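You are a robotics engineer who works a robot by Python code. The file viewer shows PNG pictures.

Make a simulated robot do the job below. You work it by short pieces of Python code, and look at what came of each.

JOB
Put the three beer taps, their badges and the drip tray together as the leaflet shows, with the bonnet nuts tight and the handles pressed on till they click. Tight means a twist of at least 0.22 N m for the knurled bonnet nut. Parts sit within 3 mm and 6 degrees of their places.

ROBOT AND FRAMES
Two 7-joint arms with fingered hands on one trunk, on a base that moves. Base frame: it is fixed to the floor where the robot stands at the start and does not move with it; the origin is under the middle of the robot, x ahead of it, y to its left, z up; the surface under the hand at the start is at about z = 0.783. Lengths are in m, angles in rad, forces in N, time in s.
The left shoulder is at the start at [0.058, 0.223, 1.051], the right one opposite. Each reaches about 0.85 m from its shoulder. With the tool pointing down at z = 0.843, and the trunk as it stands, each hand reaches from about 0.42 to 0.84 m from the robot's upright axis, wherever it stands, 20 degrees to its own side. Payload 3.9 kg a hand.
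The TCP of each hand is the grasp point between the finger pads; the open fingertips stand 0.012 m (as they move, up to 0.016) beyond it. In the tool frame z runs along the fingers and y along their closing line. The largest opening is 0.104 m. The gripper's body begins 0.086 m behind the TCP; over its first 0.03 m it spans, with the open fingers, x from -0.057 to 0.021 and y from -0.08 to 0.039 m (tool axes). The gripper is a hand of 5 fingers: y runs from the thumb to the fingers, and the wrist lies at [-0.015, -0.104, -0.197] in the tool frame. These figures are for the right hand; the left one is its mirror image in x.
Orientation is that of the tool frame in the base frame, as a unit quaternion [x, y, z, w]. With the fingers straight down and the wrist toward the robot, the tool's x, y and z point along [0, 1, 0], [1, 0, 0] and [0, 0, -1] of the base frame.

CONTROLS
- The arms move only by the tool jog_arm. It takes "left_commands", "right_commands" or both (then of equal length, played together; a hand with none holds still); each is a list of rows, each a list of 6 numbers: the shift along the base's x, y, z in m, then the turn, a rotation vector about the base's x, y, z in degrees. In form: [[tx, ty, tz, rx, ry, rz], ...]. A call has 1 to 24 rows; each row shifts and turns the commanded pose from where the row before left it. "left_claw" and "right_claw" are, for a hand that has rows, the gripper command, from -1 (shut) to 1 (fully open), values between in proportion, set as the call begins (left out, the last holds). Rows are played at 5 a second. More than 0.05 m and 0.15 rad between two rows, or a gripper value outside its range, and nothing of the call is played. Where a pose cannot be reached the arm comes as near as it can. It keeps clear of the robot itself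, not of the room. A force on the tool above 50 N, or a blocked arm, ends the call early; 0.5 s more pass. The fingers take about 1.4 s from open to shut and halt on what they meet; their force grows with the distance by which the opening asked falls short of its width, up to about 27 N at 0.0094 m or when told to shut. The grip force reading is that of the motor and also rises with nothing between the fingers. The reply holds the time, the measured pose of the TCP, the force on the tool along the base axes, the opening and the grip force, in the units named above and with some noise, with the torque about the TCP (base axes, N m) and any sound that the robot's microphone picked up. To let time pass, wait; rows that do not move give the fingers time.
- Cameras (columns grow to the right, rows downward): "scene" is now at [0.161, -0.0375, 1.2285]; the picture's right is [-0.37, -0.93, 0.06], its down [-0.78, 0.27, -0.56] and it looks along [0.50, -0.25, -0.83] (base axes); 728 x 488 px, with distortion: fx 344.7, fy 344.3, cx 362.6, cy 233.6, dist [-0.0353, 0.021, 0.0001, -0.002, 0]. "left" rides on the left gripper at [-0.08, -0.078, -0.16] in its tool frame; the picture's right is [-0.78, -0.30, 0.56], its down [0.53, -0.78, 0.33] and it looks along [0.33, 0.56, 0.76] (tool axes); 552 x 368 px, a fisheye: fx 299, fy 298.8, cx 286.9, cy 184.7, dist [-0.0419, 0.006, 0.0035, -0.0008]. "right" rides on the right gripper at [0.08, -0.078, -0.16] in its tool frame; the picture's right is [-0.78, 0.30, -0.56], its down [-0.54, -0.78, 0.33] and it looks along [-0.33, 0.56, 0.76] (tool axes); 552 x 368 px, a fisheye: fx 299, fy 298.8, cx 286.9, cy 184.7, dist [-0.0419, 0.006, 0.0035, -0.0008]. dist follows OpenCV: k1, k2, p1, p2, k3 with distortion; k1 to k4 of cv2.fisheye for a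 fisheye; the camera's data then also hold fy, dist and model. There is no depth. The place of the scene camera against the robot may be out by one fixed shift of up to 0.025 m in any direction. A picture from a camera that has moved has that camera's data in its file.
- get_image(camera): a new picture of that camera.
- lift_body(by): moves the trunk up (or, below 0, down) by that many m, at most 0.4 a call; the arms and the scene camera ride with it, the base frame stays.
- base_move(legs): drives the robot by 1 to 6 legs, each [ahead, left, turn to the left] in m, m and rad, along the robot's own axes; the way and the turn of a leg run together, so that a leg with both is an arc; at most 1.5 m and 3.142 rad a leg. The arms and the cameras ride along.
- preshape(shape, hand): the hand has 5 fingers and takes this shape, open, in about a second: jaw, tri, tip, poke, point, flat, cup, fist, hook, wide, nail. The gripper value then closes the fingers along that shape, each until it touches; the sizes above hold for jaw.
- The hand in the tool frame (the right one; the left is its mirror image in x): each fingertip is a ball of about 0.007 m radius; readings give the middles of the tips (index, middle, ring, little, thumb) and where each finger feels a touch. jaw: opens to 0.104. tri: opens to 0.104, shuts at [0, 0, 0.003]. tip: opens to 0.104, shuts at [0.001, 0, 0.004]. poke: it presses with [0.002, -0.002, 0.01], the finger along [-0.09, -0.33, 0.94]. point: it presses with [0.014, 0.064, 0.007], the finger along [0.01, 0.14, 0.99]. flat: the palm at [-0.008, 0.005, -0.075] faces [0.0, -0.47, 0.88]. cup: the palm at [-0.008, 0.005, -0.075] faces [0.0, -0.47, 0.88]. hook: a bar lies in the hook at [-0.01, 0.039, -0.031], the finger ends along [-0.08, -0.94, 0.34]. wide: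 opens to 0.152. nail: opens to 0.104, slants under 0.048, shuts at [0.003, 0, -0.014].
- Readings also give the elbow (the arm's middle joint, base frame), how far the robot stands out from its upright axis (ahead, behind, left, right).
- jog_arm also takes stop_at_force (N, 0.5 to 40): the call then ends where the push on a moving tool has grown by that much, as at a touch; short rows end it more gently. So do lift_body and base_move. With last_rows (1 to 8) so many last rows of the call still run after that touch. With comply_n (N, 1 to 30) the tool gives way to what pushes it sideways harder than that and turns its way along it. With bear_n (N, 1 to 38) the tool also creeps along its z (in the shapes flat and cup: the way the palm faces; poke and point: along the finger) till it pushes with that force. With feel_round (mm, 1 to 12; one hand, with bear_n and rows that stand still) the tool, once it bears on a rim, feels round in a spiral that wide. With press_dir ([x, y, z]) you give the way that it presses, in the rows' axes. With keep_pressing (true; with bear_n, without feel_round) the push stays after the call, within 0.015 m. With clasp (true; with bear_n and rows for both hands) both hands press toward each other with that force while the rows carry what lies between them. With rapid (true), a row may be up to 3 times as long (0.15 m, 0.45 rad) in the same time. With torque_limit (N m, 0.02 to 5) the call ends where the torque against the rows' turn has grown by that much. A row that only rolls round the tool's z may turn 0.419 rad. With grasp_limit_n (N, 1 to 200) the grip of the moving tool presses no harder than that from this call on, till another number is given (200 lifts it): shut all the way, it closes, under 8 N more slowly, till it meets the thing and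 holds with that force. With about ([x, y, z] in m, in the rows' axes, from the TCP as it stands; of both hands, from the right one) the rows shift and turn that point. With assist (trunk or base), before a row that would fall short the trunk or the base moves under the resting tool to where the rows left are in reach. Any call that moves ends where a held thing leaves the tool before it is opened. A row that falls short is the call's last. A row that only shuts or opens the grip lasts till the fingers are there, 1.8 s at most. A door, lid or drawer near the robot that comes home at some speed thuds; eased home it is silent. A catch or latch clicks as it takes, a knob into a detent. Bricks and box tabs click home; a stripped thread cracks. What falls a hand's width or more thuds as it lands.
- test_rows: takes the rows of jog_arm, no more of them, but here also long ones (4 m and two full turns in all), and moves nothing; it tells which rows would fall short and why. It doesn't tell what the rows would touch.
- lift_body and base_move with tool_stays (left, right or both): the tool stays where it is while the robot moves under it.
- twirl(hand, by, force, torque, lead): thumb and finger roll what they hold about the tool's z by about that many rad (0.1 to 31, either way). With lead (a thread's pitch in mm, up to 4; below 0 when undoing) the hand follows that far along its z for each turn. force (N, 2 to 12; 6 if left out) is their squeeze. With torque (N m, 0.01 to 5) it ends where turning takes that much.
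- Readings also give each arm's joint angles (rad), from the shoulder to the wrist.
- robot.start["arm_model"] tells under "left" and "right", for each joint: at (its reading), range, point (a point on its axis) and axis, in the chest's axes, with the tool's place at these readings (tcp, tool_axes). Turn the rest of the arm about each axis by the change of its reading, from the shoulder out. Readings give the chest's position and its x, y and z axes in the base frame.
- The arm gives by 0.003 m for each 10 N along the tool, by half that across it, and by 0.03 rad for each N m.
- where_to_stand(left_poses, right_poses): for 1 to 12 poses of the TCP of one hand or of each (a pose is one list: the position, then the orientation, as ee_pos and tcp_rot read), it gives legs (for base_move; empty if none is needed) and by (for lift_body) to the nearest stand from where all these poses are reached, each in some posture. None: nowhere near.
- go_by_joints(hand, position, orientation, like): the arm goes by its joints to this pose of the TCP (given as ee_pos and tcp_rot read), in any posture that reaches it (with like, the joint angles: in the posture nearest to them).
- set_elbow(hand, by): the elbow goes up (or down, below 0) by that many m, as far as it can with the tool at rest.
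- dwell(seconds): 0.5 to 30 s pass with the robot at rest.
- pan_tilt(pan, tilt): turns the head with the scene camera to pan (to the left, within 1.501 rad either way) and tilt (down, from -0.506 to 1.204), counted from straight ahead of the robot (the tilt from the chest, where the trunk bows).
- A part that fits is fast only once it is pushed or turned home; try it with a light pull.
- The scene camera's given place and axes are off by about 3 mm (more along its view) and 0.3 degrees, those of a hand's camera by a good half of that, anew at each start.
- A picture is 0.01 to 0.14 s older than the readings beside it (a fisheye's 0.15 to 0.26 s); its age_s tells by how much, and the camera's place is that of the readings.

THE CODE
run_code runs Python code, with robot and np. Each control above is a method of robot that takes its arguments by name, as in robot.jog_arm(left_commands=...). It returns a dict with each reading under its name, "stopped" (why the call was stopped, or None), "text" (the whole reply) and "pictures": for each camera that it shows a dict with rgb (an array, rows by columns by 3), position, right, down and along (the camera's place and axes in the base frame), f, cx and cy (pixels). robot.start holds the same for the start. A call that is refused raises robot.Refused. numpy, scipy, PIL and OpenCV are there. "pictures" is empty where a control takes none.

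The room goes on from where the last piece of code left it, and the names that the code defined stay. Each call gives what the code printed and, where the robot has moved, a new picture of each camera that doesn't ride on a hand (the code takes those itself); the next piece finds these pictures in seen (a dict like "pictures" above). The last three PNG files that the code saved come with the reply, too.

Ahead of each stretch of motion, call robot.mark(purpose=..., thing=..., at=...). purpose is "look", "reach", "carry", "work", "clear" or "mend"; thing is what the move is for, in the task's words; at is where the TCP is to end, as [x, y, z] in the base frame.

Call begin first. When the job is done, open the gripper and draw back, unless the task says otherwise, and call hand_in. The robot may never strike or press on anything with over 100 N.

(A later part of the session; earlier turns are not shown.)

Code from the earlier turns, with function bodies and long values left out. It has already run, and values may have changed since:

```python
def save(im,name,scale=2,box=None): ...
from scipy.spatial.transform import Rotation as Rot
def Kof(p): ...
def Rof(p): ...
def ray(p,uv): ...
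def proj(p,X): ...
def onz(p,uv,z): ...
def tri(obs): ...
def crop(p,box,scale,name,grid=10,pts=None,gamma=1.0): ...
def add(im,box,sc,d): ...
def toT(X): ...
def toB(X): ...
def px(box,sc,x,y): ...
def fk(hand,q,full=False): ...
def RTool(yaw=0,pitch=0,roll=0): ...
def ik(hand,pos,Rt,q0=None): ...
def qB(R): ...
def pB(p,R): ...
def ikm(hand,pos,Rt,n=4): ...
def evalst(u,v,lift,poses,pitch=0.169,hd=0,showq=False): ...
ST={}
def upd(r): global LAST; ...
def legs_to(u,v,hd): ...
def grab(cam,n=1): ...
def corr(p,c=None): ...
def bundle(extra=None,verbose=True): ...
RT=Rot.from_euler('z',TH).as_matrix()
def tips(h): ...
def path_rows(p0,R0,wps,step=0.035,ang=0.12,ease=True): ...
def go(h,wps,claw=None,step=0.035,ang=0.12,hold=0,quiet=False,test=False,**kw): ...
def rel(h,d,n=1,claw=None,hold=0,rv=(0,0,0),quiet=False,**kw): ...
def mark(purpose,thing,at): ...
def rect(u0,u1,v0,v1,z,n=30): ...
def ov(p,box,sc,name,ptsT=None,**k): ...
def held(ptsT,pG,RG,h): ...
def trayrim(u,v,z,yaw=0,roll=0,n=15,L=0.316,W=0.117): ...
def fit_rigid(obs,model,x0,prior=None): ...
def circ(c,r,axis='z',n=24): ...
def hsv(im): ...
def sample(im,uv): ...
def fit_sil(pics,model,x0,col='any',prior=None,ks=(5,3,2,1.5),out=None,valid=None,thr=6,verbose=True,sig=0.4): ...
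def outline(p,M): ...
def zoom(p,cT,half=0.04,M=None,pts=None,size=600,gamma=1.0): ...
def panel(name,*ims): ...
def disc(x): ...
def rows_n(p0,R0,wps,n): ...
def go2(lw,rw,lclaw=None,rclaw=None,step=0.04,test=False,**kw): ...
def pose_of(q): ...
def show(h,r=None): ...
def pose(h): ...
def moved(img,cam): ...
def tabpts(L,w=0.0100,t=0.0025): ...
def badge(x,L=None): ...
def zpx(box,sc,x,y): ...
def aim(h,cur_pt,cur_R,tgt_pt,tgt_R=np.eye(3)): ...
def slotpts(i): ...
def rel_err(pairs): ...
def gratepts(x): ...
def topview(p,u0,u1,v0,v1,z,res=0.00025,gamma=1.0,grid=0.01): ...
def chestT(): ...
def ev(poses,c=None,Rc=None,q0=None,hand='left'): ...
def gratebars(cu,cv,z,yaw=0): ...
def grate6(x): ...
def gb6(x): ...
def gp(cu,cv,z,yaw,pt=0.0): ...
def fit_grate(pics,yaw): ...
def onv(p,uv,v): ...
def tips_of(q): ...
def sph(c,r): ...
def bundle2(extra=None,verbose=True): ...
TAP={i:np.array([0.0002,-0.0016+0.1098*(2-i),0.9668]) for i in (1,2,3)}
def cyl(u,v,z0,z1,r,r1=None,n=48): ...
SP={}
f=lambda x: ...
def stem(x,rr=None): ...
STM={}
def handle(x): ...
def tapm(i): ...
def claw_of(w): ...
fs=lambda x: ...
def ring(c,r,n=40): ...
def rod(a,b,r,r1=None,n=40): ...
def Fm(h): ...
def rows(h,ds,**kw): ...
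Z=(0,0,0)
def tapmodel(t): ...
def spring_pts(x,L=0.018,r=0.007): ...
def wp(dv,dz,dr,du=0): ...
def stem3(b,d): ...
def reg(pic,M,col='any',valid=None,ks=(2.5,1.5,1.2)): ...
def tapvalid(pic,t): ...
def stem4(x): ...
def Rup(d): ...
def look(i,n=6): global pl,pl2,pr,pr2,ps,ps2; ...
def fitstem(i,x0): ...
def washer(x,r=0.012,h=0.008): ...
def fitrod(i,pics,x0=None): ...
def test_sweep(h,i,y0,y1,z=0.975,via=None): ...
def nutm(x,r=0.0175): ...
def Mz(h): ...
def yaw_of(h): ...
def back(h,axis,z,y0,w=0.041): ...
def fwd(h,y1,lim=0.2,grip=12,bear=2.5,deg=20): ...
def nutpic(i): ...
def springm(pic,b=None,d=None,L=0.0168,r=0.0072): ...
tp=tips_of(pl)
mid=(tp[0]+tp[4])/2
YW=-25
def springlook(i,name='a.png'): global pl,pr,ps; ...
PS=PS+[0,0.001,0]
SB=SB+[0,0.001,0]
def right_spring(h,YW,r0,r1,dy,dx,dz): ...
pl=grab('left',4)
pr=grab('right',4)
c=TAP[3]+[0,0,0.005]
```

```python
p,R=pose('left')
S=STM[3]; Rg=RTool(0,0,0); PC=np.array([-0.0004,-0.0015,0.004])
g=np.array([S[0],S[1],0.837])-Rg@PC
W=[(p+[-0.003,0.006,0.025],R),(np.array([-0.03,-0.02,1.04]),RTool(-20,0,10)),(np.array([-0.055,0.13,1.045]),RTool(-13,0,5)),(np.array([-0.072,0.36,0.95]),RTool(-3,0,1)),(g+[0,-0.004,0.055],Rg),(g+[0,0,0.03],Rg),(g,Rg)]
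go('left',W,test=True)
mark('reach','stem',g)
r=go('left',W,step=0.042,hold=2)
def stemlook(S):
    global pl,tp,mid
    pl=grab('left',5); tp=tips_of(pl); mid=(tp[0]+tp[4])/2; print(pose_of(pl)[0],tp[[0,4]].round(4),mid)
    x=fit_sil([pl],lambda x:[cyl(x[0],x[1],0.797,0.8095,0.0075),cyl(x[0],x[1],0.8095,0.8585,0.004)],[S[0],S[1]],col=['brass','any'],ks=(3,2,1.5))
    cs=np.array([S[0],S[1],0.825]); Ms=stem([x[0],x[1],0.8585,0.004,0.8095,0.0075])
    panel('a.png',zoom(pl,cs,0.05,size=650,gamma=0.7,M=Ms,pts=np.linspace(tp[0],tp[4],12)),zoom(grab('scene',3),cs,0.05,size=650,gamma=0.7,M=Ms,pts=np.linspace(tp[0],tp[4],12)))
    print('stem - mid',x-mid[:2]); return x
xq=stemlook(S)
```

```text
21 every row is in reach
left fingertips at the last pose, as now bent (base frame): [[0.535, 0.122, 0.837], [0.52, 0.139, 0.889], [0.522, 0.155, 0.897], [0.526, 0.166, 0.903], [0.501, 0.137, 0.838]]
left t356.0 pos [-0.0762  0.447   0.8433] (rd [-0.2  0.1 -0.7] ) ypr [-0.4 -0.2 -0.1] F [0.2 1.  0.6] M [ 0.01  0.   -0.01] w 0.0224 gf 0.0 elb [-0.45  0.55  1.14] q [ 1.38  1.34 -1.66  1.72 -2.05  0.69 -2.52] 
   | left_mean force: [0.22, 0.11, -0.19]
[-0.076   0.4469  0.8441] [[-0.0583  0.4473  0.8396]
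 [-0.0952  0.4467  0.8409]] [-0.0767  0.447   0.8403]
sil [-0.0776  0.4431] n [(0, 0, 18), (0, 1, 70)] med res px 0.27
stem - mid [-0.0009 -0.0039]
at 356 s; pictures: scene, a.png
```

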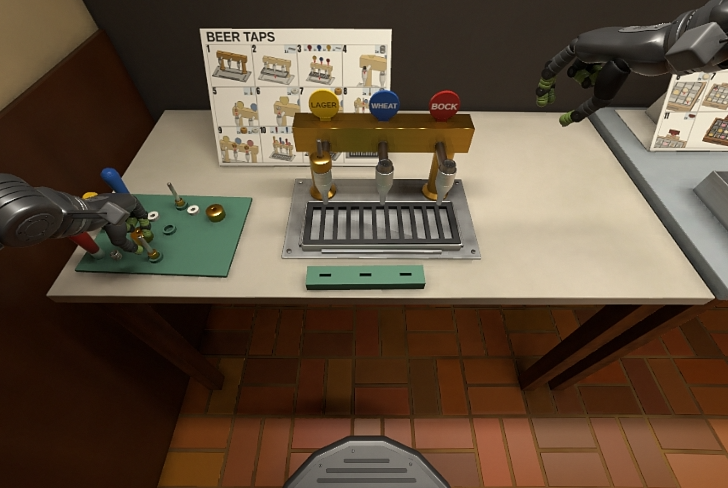

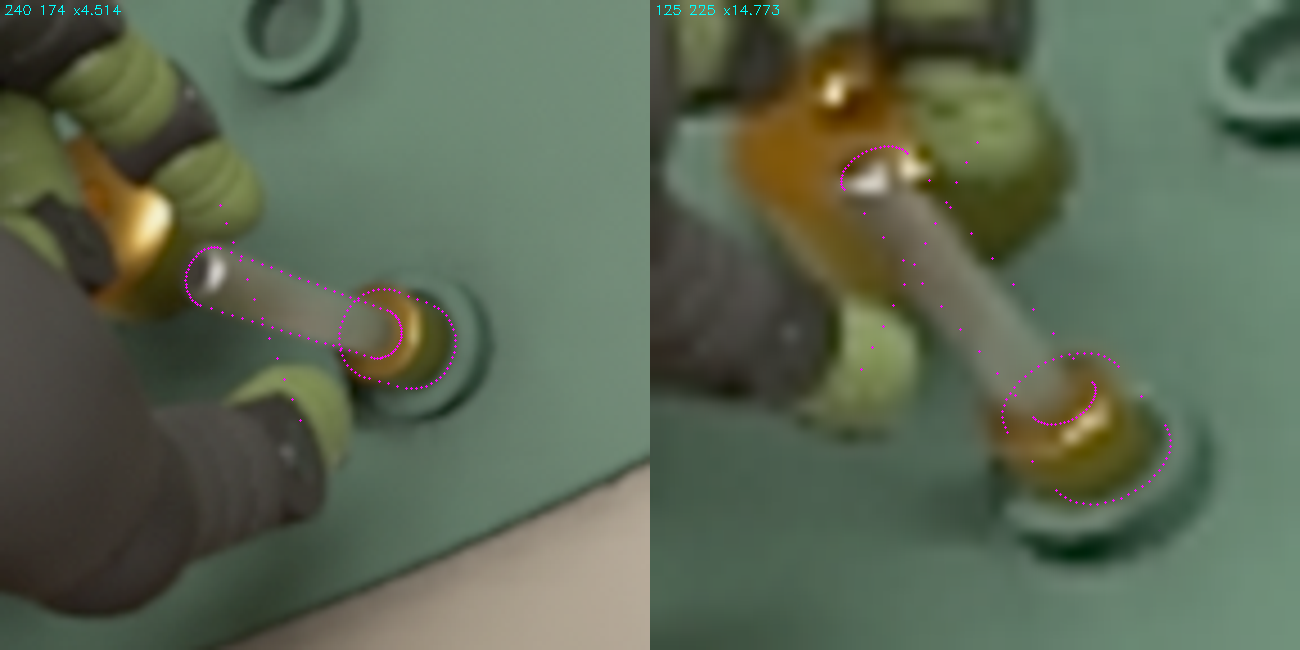

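```python
r=rows('left',[(-0.0003,-0.0033,-0.003),Z,Z])
xq=stemlook(S)
d=xq-mid[:2]
if abs(d[1])<0.0015 and abs(d[0])<0.003:
    r=rows('left',[Z],claw=-1,grasp_limit_n=5)
    r=rows('left',[Z,Z]); print(ST['left_fingertips'])
    xq=stemlook(S); pc,Rc=pose_of(pl); BT=Rc.T@(np.r_[xq,0.7885]-pc); print(BT)
```

```text
left t356.7 pos [-0.0775  0.4437  0.8396] (rd [-0.3  0.6 -0.2] ) ypr [-0.3 -0.2 -0.1] F [ 0.4 -0.7  0.1] M [-0.05  0.03 -0.01] w 0.0224 gf 0.0 elb [-0.45  0.56  1.13] q [ 1.37  1.33 -1.66  1.73 -2.07  0.69 -2.5 ] 
   | left_mean force: [0.14, -0.21, -0.04]
   Fm(T) [ 0.21 -0.14 -0.04]
[-0.0772  0.4431  0.8399] [[-0.0595  0.4435  0.8354]
 [-0.0964  0.4429  0.8367]] [-0.078   0.4432  0.8361]
sil [-0.0797  0.4428] n [(0, 0, 31), (0, 1, 73)] med res px 0.26
stem - mid [-0.0017 -0.0004]
left t358.1 pos [-0.0775  0.4436  0.8397] (rd [-0.2  0.6 -0.2] ) ypr [-0.3 -0.1 -0.2] F [ 0.1 -0.4  1.1] M [ 0.   -0.01  0.01] w 0.0002 gf 4.7 elb [-0.45  0.56  1.13] q [ 1.37  1.33 -1.66  1.73 -2.07  0.69 -2.5 ] 
   | left_mean force: [0.16, -0.06, 0.16]
   | left_touch: [[-0.0001, 0.0019, 0.0047], -, -, -, [0.0008, -0.0051, 0.0033]]
   Fm(T) [0.17 0.01 0.16]
left t358.7 pos [-0.0775  0.4436  0.8397] (rd [-0.2  0.6 -0.2] ) ypr [-0.3 -0.1 -0.2] F [ 0.  -0.9 -0.1] M [ 0.   -0.03  0.  ] w 0.0002 gf 5.7 elb [-0.45  0.56  1.13] q [ 1.37  1.33 -1.66  1.73 -2.07  0.69 -2.5 ] 
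   | left_mean force: [0.39, -0.08, -0.1]
   | left_touch: [[0.0002, 0.0016, 0.005], -, -, -, [0.0009, -0.0051, 0.0029]]
   Fm(T) [ 0.39  0.08 -0.1 ]
[[-0.0013, 0.0079, 0.005], [0.0089, -0.0034, -0.0554], [0.0255, -0.0055, -0.0627], [0.036, -0.0058, -0.069], [0.0, -0.011, 0.003]]
[-0.0773  0.443   0.84  ] [[-0.0694  0.4417  0.835 ]
 [-0.0883  0.4431  0.837 ]] [-0.0788  0.4424  0.836 ]
sil [-0.0793  0.4444] n [(0, 0, 24), (0, 1, 33)] med res px 0.25
stem - mid [-0.0004  0.002 ]
[ 0.0015 -0.0019  0.0515]
at 359 s; pictures: scene, a.png
```

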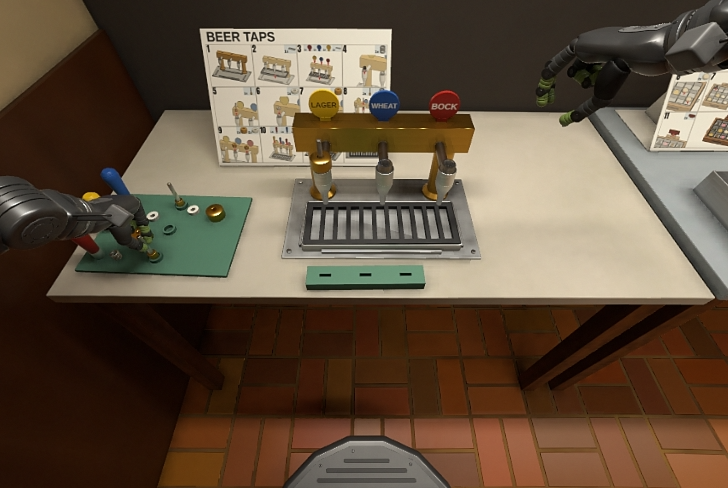

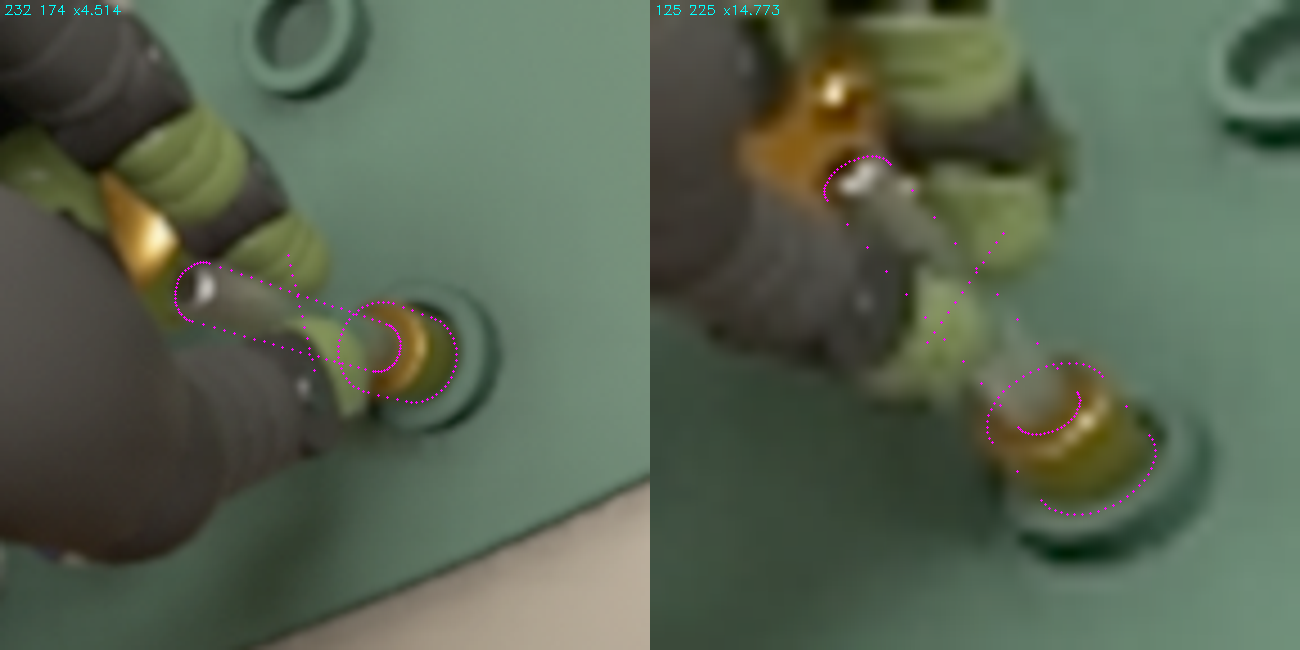

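```python
p,R=pose('left'); R1=RTool(-22,0,0)
g=TAP[3]+[0,0,0.010]-R1@BT
W=[(p+[0,0,0.012],R),(p+[0,0,0.035],R),(p+[0,-0.015,0.085],R),(np.array([-0.065,0.27,1.02]),RTool(-6,0,0)),(np.array([-0.045,0.11,1.055]),RTool(-13,0,0)),(np.array([-0.02,-0.04,1.05]),RTool(-20,0,0)),(g+[0,0.012,0.01],R1),(g,R1)]
mark('carry','stem',g-[0,0,0.035])
r=go('left',W,step=0.036,hold=3); print(ST['left_fingertips'])
look(3); pc,Rc=pose_of(pl); b=pc+Rc@BT; print(b-TAP[3])
xs=fitstem(3,np.r_[b,0,0,0.0074])
```

```text
left t364.1 pos [ 0.0021 -0.1142  1.0275] (rd [-0.5  0.6 -1.2] ) ypr [-21.6   0.2  -0. ] F [-0.1 -0.3 -0.4] M [0.03 0.03 0.03] w 0.0007 gf 5.1 elb [-0.22  0.21  1.2 ] q [ 1.75 -0.03 -1.54  1.16 -1.96  1.21 -2.25] 
   | left_mean force: [-0.19, 0.0, -0.5]
   | left_touch: [[-0.0005, 0.0025, 0.0036], -, -, -, [0.0, -0.0044, 0.0026]]
[[-0.0009, 0.0063, 0.0041], [0.0089, -0.0034, -0.0554], [0.0248, -0.0051, -0.0639], [0.036, -0.0058, -0.069], [0.0, -0.011, 0.003]]
sil [ 0.0008 -0.0003] n [(0, 0, 10), (0, 1, 30)] med res px 0.24
sil [0.0006 0.0014] n [(0, 0, 17), (0, 1, 20)] med res px 0.22
sil [0.     0.0007] n [(0, 0, 16), (0, 1, 26)] med res px 0.39
[ 0.0014 -0.0014  0.0105]
sil [ 0.0004 -0.1122  0.9791 -0.0366 -0.0364  0.0079] n [(0, 0, 40), (0, 1, 57), (1, 0, 37), (1, 1, 40), (2, 0, 14), (2, 1, 32)] med res px 0.44
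bottom-tap [ 0.0002 -0.0008  0.0123] tilt [-2.1 -2.1] 0.00792650161315443
at 364 s; pictures: scene, a.png
```

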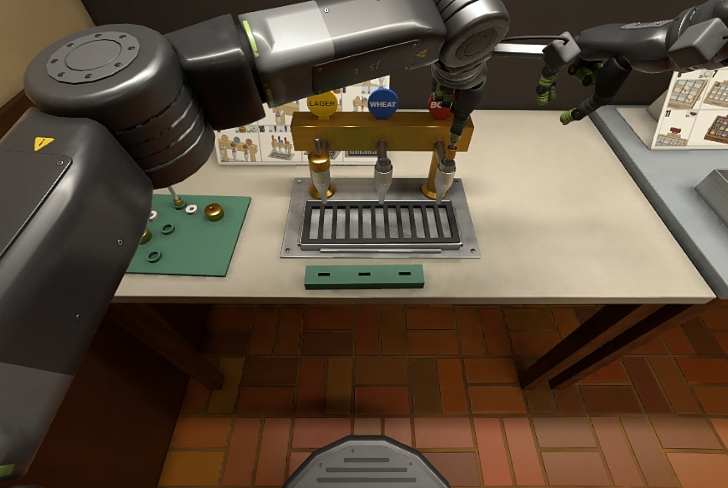

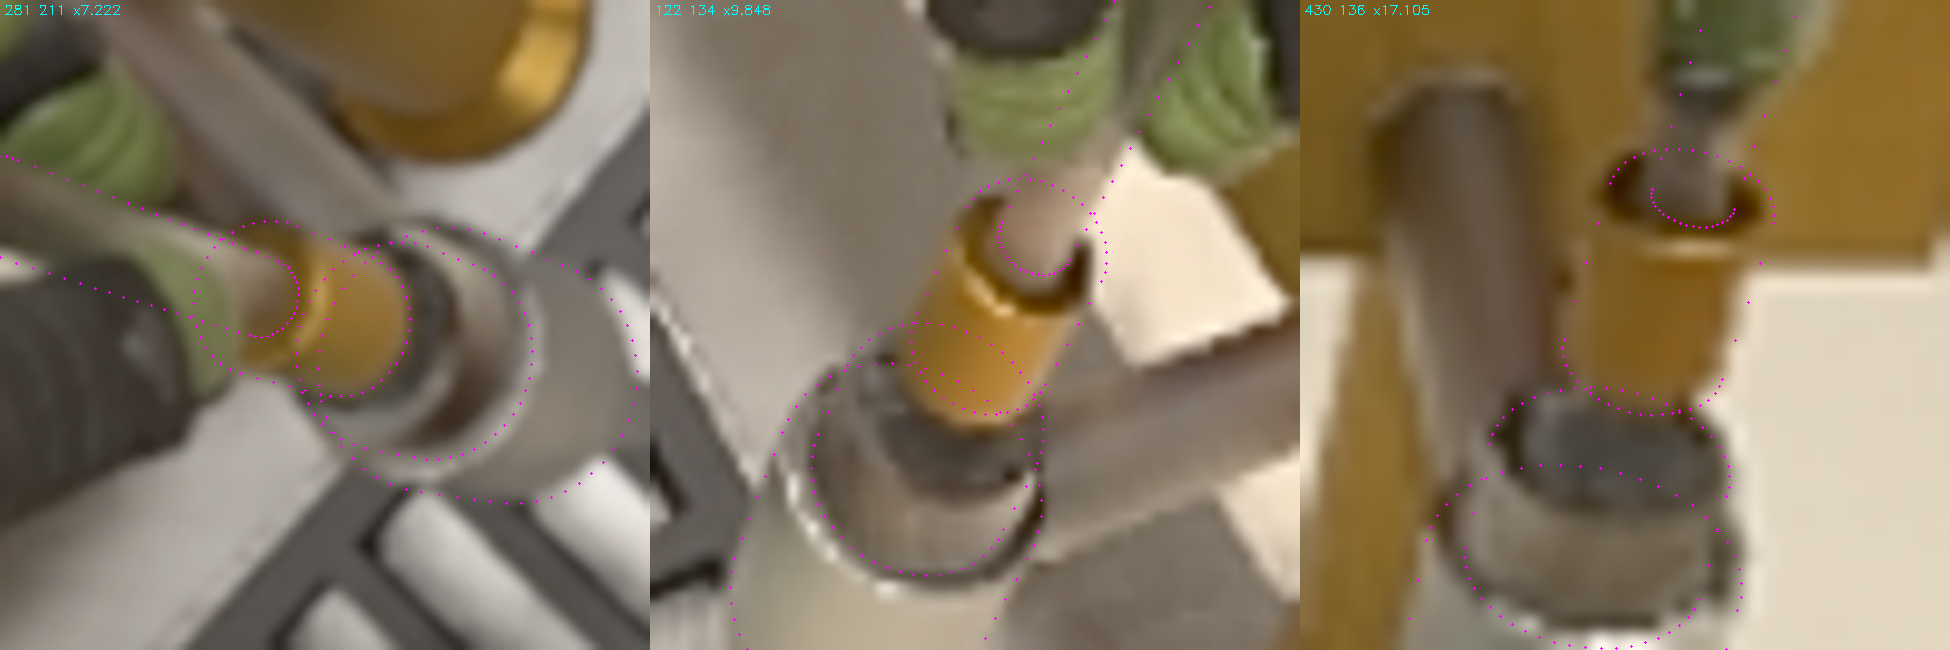

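```python
pg,Rg=aim('left',xs[:3]-[0,0,0.0008],Rup(xs[3:5]*0.8),TAP[3]+[0,0,0.003])
r=go('left',[(pg,Rg)],step=0.005,hold=2)
look(3); xs=fitstem(3,np.r_[TAP[3]+[0,0,0.003],0,0,0.0074]); print(pg,ST['left_fingertips'])
```

```text
left t365.0 pos [ 0.0018 -0.1121  1.0191] (rd [-1.  -0.4  0.1] ) ypr [-21.7  -1.   -1.8] F [-0.5  0.1  0.3] M [ 0.01 -0.01  0.02] w 0.0007 gf 4.7 elb [-0.22  0.22  1.19] q [ 1.73 -0.02 -1.53  1.15 -1.93  1.2  -2.26] 
   | left_mean force: [0.08, -0.37, -0.65]
   | left_touch: [[0.0006, 0.0027, 0.0035], -, -, -, [-0.0005, -0.005, 0.0026]]
sil [ 0.0006 -0.001 ] n [(0, 0, 22), (0, 1, 30)] med res px 0.25
sil [ 0.0004 -0.0002] n [(0, 0, 12), (0, 1, 21)] med res px 0.15
sil [ 0.0008 -0.0011] n [(0, 0, 17), (0, 1, 36)] med res px 0.28
sil [-0.002  -0.11    0.9684  0.0324 -0.0012  0.0079] n [(0, 0, 53), (0, 1, 53), (1, 0, 36), (1, 1, 49), (2, 0, 12), (2, 1, 21)] med res px 0.33
bottom-tap [-0.0022  0.0014  0.0016] tilt [ 1.9 -0.1] 0.007913036583974966
[ 0.0033 -0.112   1.019 ] [[-0.0009, 0.0063, 0.0041], [0.0089, -0.0034, -0.0554], [0.0248, -0.0051, -0.0639], [0.036, -0.0058, -0.069], [0.0, -0.011, 0.003]]
at 365 s; pictures: scene, a.png
```

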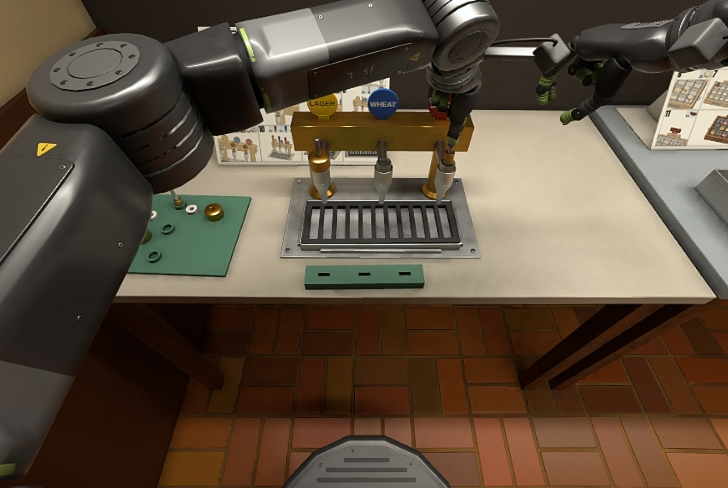

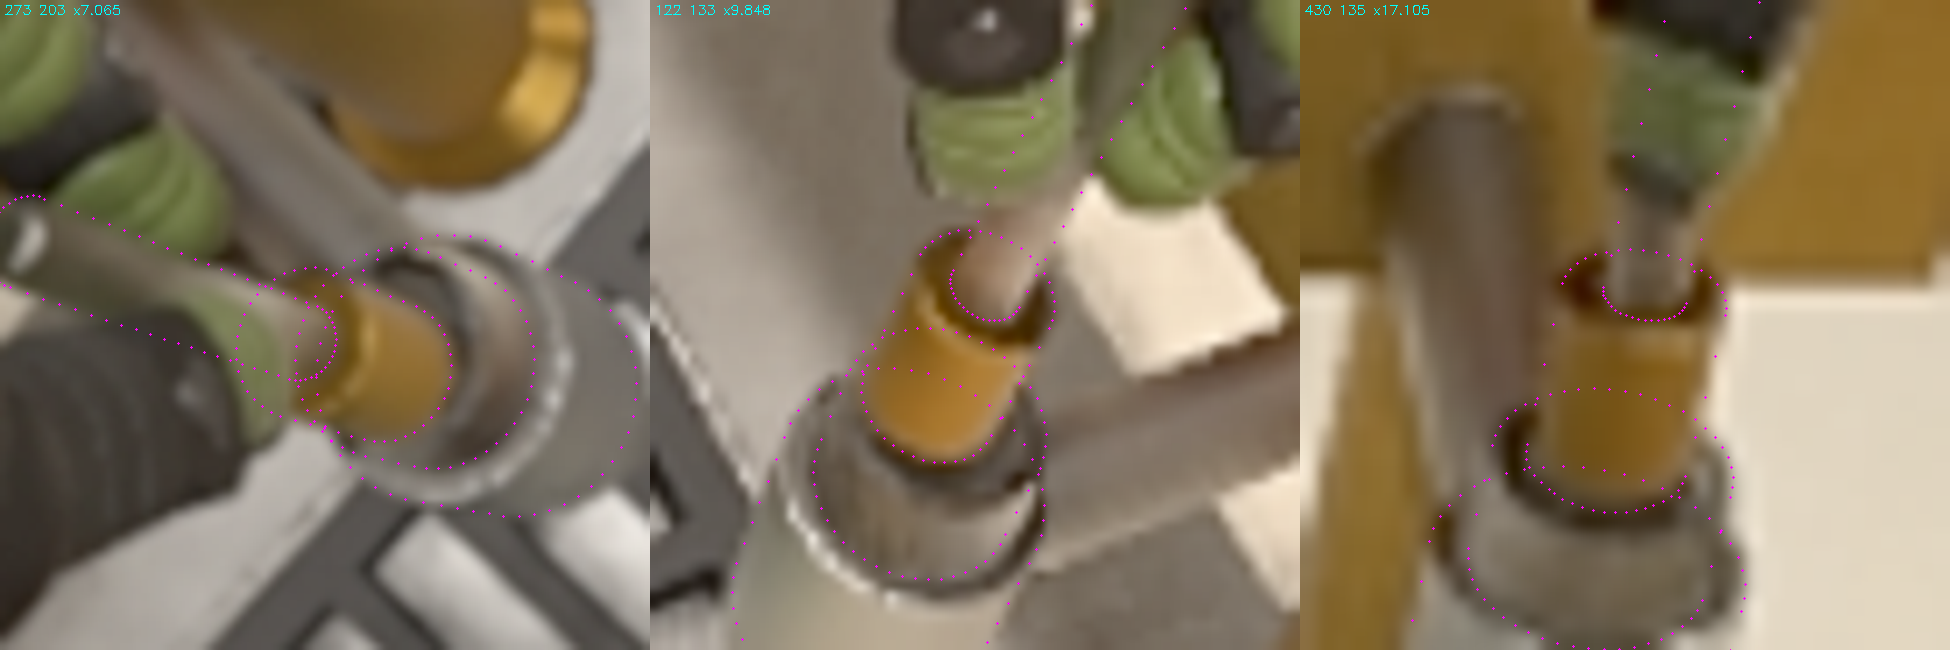

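```python
r=rows('left',[(0.0023,-0.001,-0.0005),Z,Z])
look(3); xs=fitstem(3,np.r_[TAP[3]+[0,0,0.002],0.02,0,0.0074])
```

```text
left t365.8 pos [ 0.0052 -0.1136  1.0181] (rd [-1.3  0.1 -0.7] ) ypr [-21.7  -1.1  -1.8] F [-0.2 -0.1 -0.6] M [-0.    0.03  0.01] w 0.0007 gf 5.0 elb [-0.22  0.22  1.19] q [ 1.73 -0.03 -1.53  1.14 -1.93  1.19 -2.27] 
   | left_mean force: [-0.04, -0.33, -0.6]
   | left_touch: [[-0.0003, 0.0019, 0.0031], -, -, -, [0.0002, -0.0046, 0.0039]]
   Fm(T) [ 0.09 -0.32 -0.6 ]
sil [ 0.0007 -0.0008] n [(0, 0, 16), (0, 1, 29)] med res px 0.27
sil [ 0.0004 -0.0001] n [(0, 0, 14), (0, 1, 21)] med res px 0.16
sil [0.002  0.0007] n [(0, 0, 12), (0, 1, 23)] med res px 0.46
sil [-0.0003 -0.111   0.97    0.0211 -0.0086  0.0078] n [(0, 0, 35), (0, 1, 53), (1, 0, 34), (1, 1, 53), (2, 0, 11), (2, 1, 21)] med res px 0.45
bottom-tap [-0.0005  0.0004  0.0032] tilt [ 1.2 -0.5] 0.007839669540385648
at 366 s; pictures: scene, a.png
```

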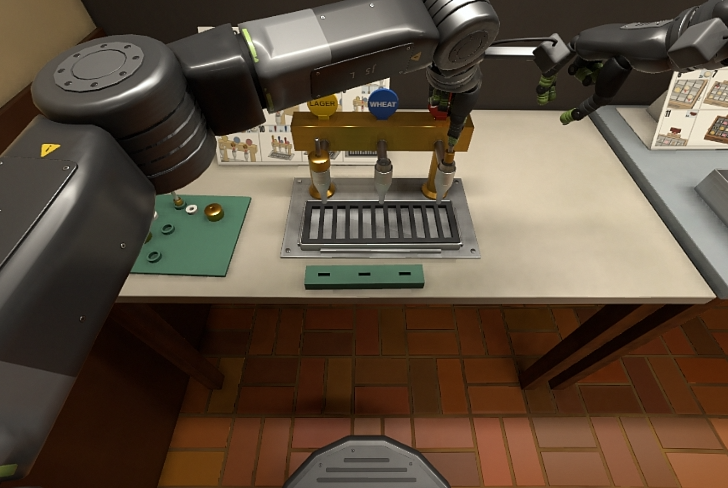

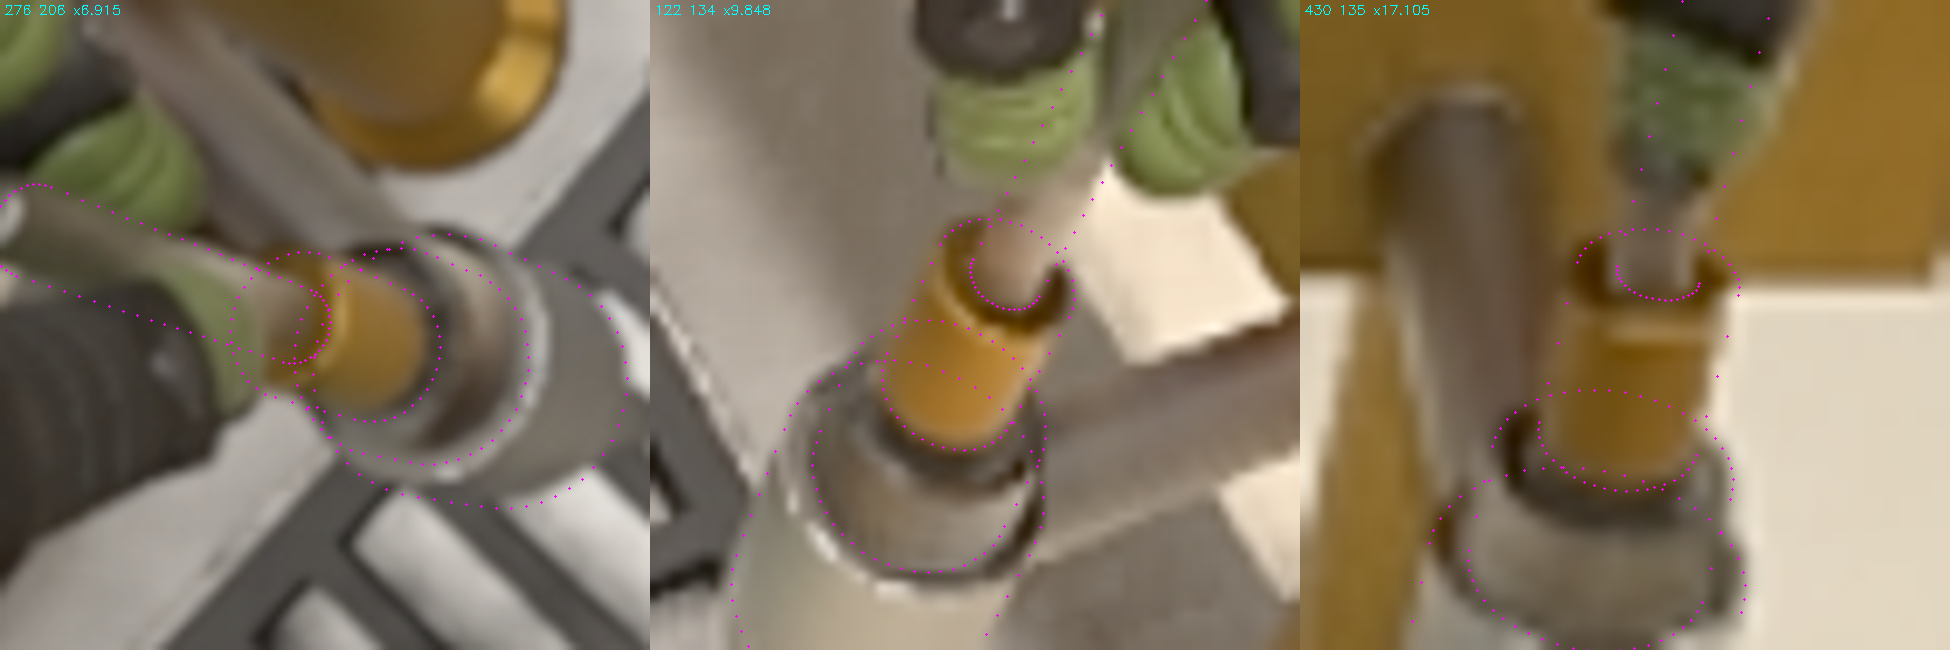

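```python
r=rows('left',[(0,-0.0002,-0.002),(0,0,-0.002),(0,0,-0.003)]+[(0,0,-0.005)]*4+[(0,0,-0.002),Z,Z],stop_at_force=2.5)
pl=grab('left',4); pr=grab('right',4); ps=grab('scene',4); c=TAP[3]+[0,0,0.015]
panel('a.png',zoom(pl,c,0.04,size=650,gamma=0.7),zoom(pr,c,0.04,size=650,gamma=0.7),zoom(ps,c,0.04,size=650,gamma=0.7))
```

```text
left t368.0 pos [ 0.0042 -0.1142  0.9933] (rd [ 0.1 -0.6 -1. ] ) ypr [-21.7  -1.1  -1.8] F [-0.1 -1.  -0.8] M [0.01 0.02 0.01] w 0.0007 gf 4.8 elb [-0.22  0.22  1.18] q [ 1.69 -0.02 -1.56  1.15 -1.96  1.16 -2.24] STOP: stopped in row 9 (left hand): the force on the tool changed by as much as was asked; the commanded pose now lies on the row's line, as far along as the tool got
   | left_touch: [[0.0002, 0.0022, 0.004], -, -, -, [0.0001, -0.0059, 0.003]]
   | stopped in row 9 (left hand): the force on the tool changed by as much as was asked; the commanded pose now lies on the row's line, as far along as the tool got
   Fm(T) [-0.11 -1.02 -0.8 ]
at 368 s; pictures: scene, a.png
```

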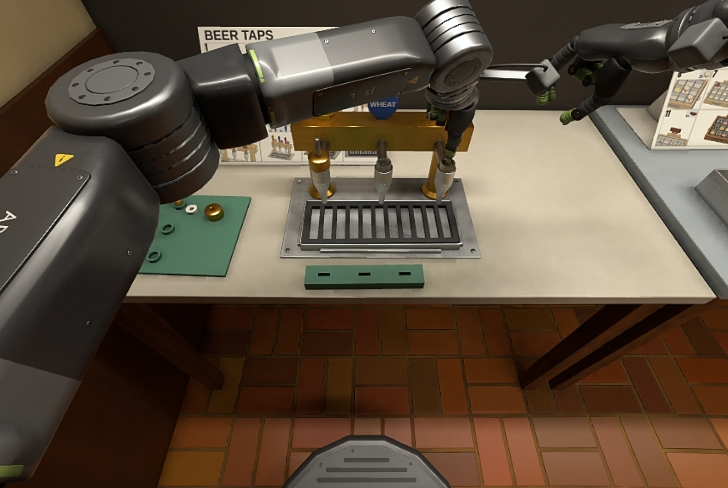

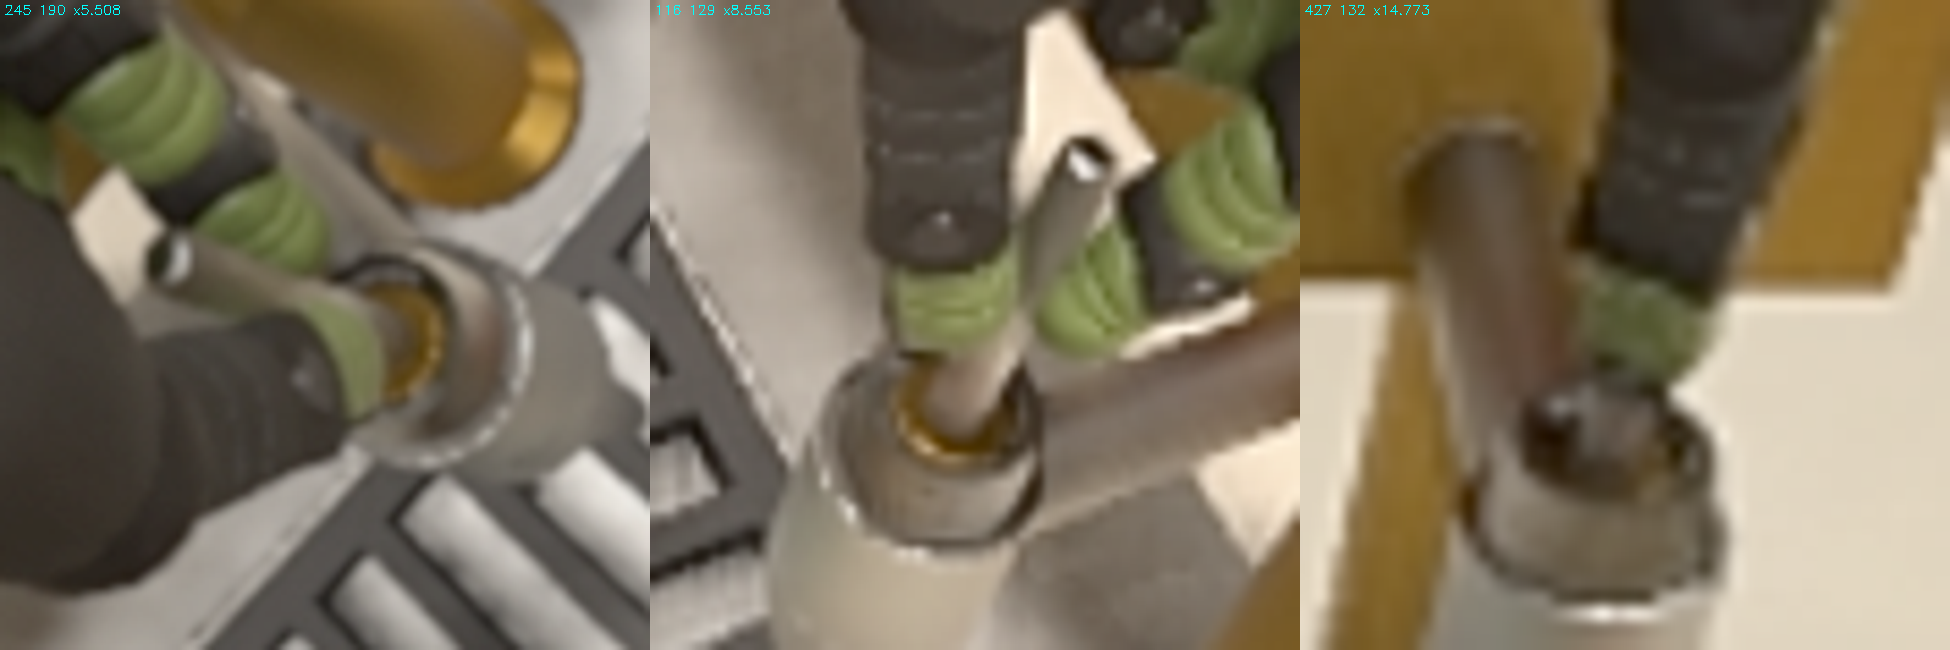

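```python
p,R=pose('left'); S=SP['A']; PC=np.array([-0.0004,-0.0012,0.0036])
def tpath(h,W):
    p,R=pose(h); rws=[]
    for pp,RR in W:
        rws.append(np.r_[RT@(pp-p),RT@np.degrees(Rot.from_matrix(RR@R.T).as_rotvec())].tolist()); p,R=pp,RR
    print(robot.test_rows(**{h+'_commands':rws})['text'][:600])
for yw,rl in [(15,33),(8,33),(15,28)]:
    Rg=RTool(yw,0,rl); g=np.array([S[0],S[1],0.802])-Rg@PC
    W=[(p+[0,0.006,0.035],R),(np.array([-0.03,-0.02,1.045]),RTool(-17,0,3)),(np.array([-0.055,0.13,1.045]),RTool(-8,0,10)),(np.array([-0.072,0.40,0.94]),RTool(yw-5,0,rl-5)),(g+[0,-0.035,0.075],Rg),(g+[0,-0.008,0.035],Rg),(g,Rg),(g+[0,-0.03,0.08],Rg),(np.array([-0.05,0.13,1.045]),RTool(-15,0,15)),(TAP[2]+[0,0,0.02],RTool(-25,0,rl-22)),(TAP[2]+[0,0,0.01],RTool(-25,0,rl))]
    print(yw,rl); tpath('left',W)
```

```text
15 33
every row is in reach
left fingertips at the last pose, as now bent (base frame): [[0.42, -0.317, 0.972], [0.396, -0.326, 1.028], [0.402, -0.319, 1.043], [0.406, -0.313, 1.053], [0.409, -0.304, 0.973]]
8 33
every row is in reach
left fingertips at the last pose, as now bent (base frame): [[0.42, -0.317, 0.972], [0.396, -0.326, 1.028], [0.402, -0.319, 1.043], [0.406, -0.313, 1.053], [0.409, -0.304, 0.973]]
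15 28
every row is in reach
left fingertips at the last pose, as now bent (base frame): [[0.42, -0.317, 0.972], [0.4, -0.323, 1.03], [0.406, -0.315, 1.044], [0.411, -0.309, 1.054], [0.408, -0.305, 0.973]]
at 368 s; pictures: scene
```

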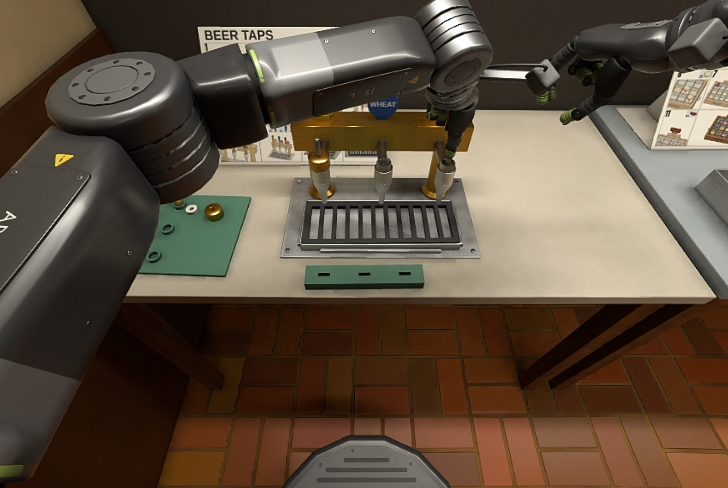

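```python
p,R=pose('left'); yw,rl=15,33; Rg=RTool(yw,0,rl); g=np.array([S[0],S[1],0.802+0.018])-Rg@PC
mark('clear','stem',p+[0,0.006,0.04])
r=rows('left',[Z,Z,Z],claw=claw_of(0.022))
mark('reach','spring',g-[0,0,0.018])
W=[(p+[0,0.004,0.035],R),(np.array([-0.03,-0.02,1.05]),RTool(-17,0,3)),(np.array([-0.055,0.13,1.05]),RTool(-8,0,10)),(np.array([-0.072,0.40,0.94]),RTool(yw-5,0,rl-5)),(g+[0,-0.04,0.06],Rg)]
r=go('left',W,step=0.042)
r=go('left',[(g+[0,-0.012,0.02],Rg),(g+[0,-0.002,0],Rg)],step=0.015,hold=2,stop_at_force=3)
pl=grab('left',6); tp=tips_of(pl); mid=(tp[0]+tp[4])/2; print(pose_of(pl)[0],tp.round(4),mid)
xsp=fit_sil([pl],lambda x:[cyl(x[0],x[1],0.7885,0.8057,0.007)],[S[0],S[1]],col='notmat',out='mat')
cs=np.array([S[0],S[1],0.805]); Ms=[cyl(xsp[0],xsp[1],0.7885,0.8057,0.007)]
panel('a.png',zoom(pl,cs,0.04,size=650,gamma=0.7,M=Ms,pts=np.linspace(tp[0],tp[4],12)),zoom(pl,cs+[0,0,0.02],0.1,size=650,gamma=0.6),zoom(grab('scene',3),cs+[0,0.0,0.04],0.1,size=650,gamma=0.7,M=Ms))
pr=grab('right',6); ps=grab('scene',6)
panel('b.png',zoom(pr,TAP[3]+[0,0,0.02],0.045,size=650,gamma=0.7,M=[cyl(*TAP[3][:2],0.9668,1.014,0.004)]),zoom(ps,TAP[3]+[0,0,0.02],0.045,size=650,gamma=0.7,M=[cyl(*TAP[3][:2],0.9668,1.014,0.004)]))
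```

```text
left t370.4 pos [ 0.0043 -0.1142  0.9931] (rd [ 0.  -0.6 -1. ] ) ypr [-21.7  -1.1  -1.8] F [ 0.1  0.3 -0.3] M [ 0.01 -0.02 -0.03] w 0.0187 gf 0.1 elb [-0.22  0.22  1.18] q [ 1.69 -0.03 -1.56  1.15 -1.96  1.16 -2.24] 
   | left_mean force: [0.0, 0.04, -0.01]
   Fm(T) [-0.02  0.04 -0.01]
left t375.2 pos [-0.0756  0.4805  0.8804] (rd [-0.3  0.9 -0.9] ) ypr [15.   0.1 33.1] F [0.7 0.2 0.4] M [-0.03 -0.04  0.  ] w 0.0187 gf 0.0 elb [-0.38  0.53  1.16] q [ 1.64  1.11 -1.93  1.8  -2.51  1.36 -2.13] 
left t378.5 pos [-0.0772  0.5187  0.8263] (rd [-0.5  0.4 -0.9] ) ypr [15.1  0.  33. ] F [ 0.2 -0.2  0.5] M [ 0.01 -0.01  0.05] w 0.0187 gf 0.0 elb [-0.39  0.53  1.13] q [ 1.53  1.13 -1.97  1.68 -2.59  1.19 -2.09] 
   | left_mean force: [0.27, -0.15, -0.12]
[-0.0766  0.5182  0.8272] [[-0.0598  0.5258  0.822 ]
 [-0.0757  0.4984  0.8713]
 [-0.0812  0.5069  0.8876]
 [-0.083   0.5125  0.8983]
 [-0.0973  0.5147  0.824 ]] [-0.0786  0.5202  0.823 ]
sil [-0.0767  0.5243] n [(0, 0, 34)] med res px 0.50
at 379 s; pictures: scene, a.png, b.png
```

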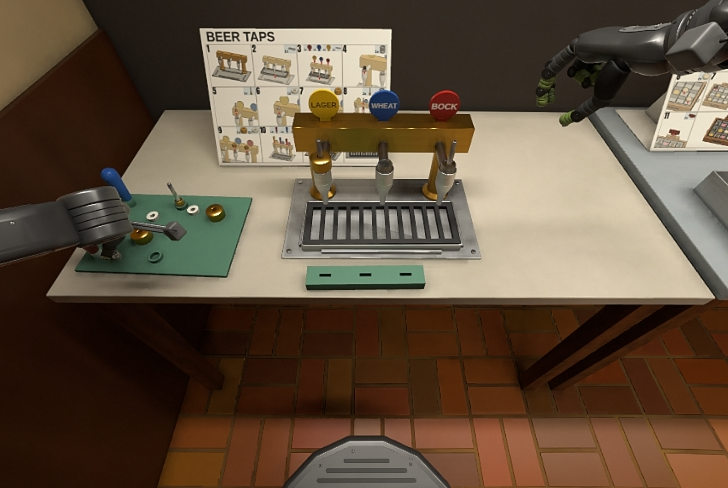

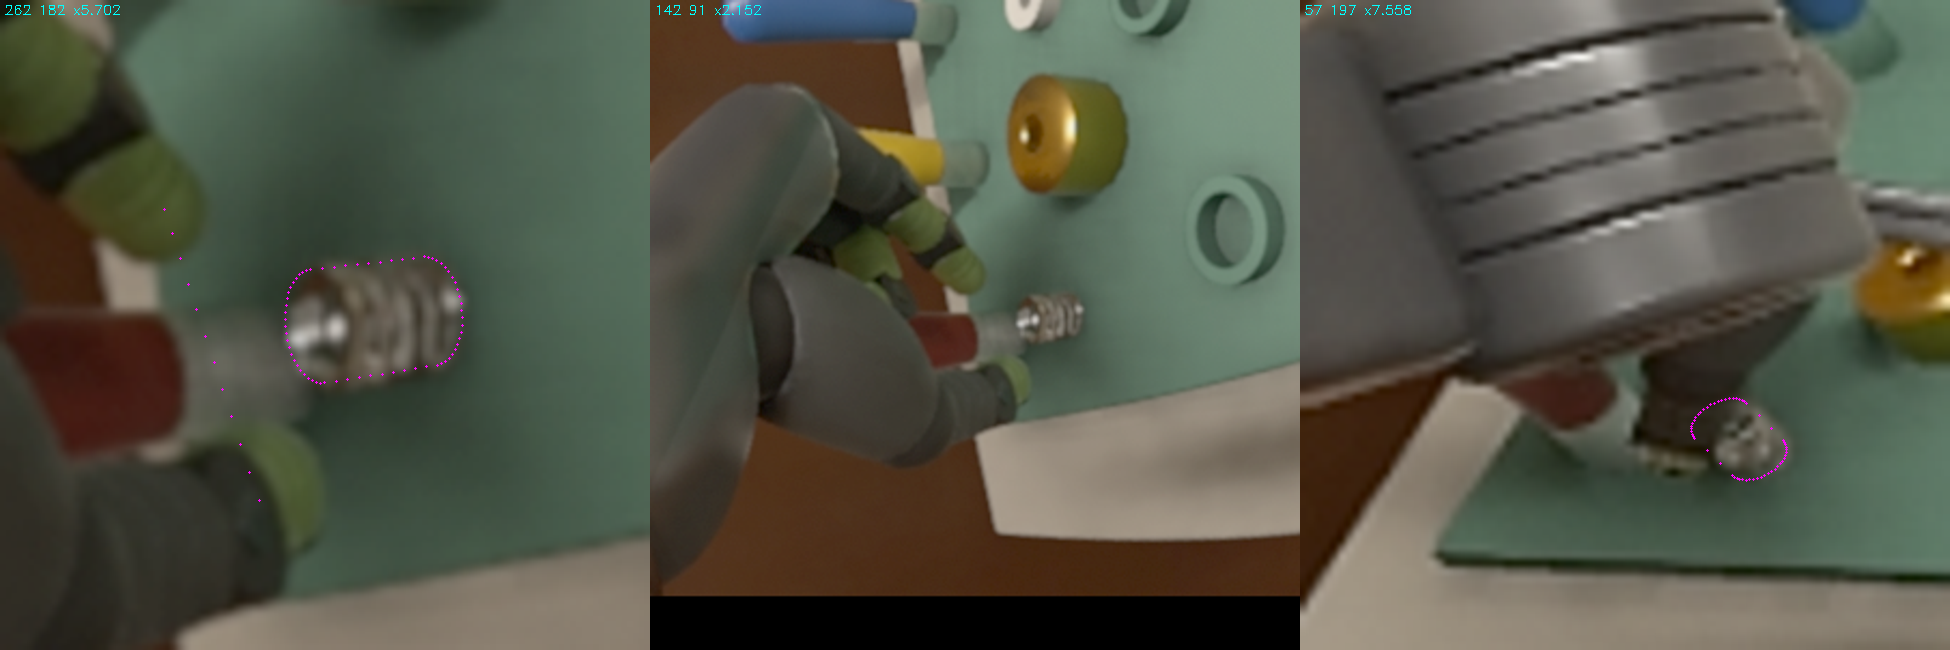

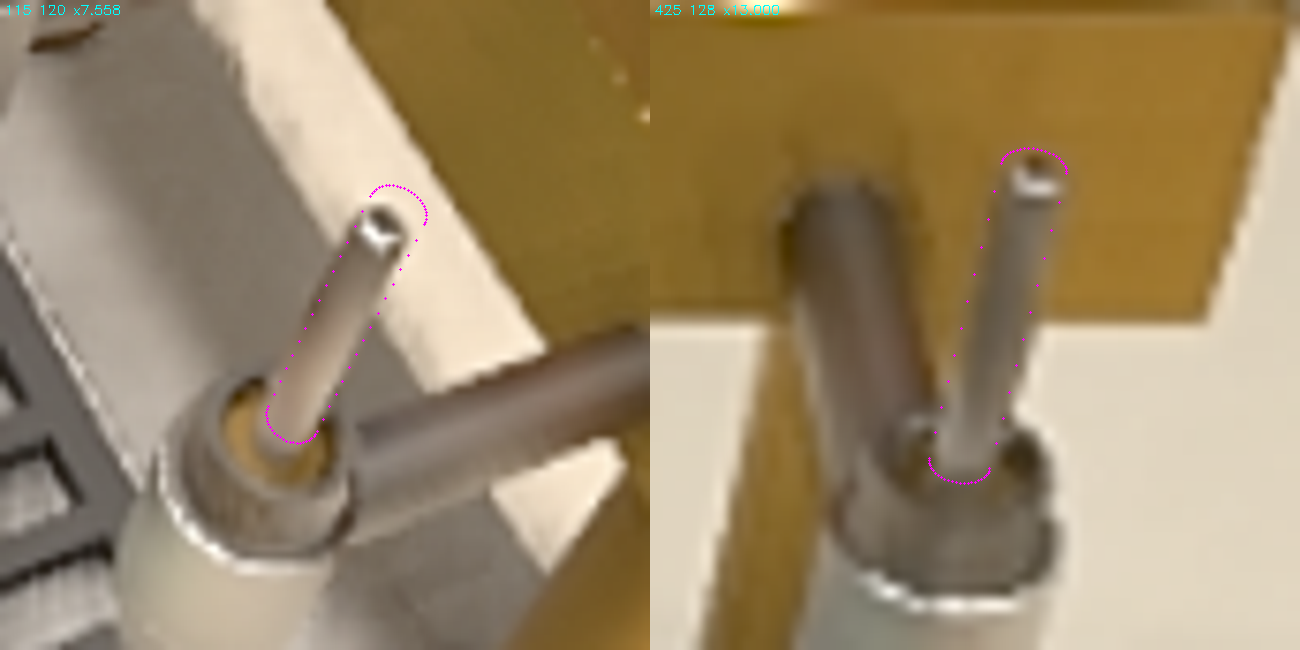

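```python
r=rows('left',[(0.0015,0.0026,-0.006),(0,0,-0.006),(0,0,-0.005),(0,0,-0.003),Z,Z],stop_at_force=2.5)
pl=grab('left',6); tp=tips_of(pl); mid=(tp[0]+tp[4])/2; print(pose_of(pl)[0],tp[[0,4]].round(4),mid,tips('left')[[0,4]].mean(0))
xsp=fit_sil([pl],lambda x:[cyl(x[0],x[1],0.7885,0.8057,0.007)],xsp,col='notmat',out='mat')
Ms=[cyl(xsp[0],xsp[1],0.7885,0.8057,0.007)]
ps=grab('scene',6)
panel('a.png',zoom(pl,cs,0.03,size=650,gamma=0.7,M=Ms,pts=np.linspace(tp[0],tp[4],12)),zoom(pl,cs+[0,0,0.02],0.1,size=650,gamma=0.6),zoom(ps,cs,0.04,size=650,gamma=0.6,M=Ms+[sph(tp[4],0.007)]))
```

```text
left t380.1 pos [-0.0744  0.5218  0.8059] (rd [ 0.1 -0.2 -1.1] ) ypr [15.1  0.1 32.9] F [-0.5 -0.   0.3] M [-0.03 -0.01 -0.02] w 0.0187 gf 0.1 elb [-0.38  0.53  1.13] q [ 1.49  1.1  -1.97  1.64 -2.62  1.16 -2.06] 
   | left_mean force: [0.17, -0.12, -0.29]
   Fm(T) [ 0.2  -0.04 -0.29]
[-0.0745  0.522   0.807 ] [[-0.0577  0.5295  0.8019]
 [-0.0952  0.5184  0.8038]] [-0.0764  0.5239  0.8028] [-0.0764  0.5237  0.8017]
sil [-0.0787  0.5249] n [(0, 0, 31)] med res px 0.24
at 380 s; pictures: scene, a.png
```

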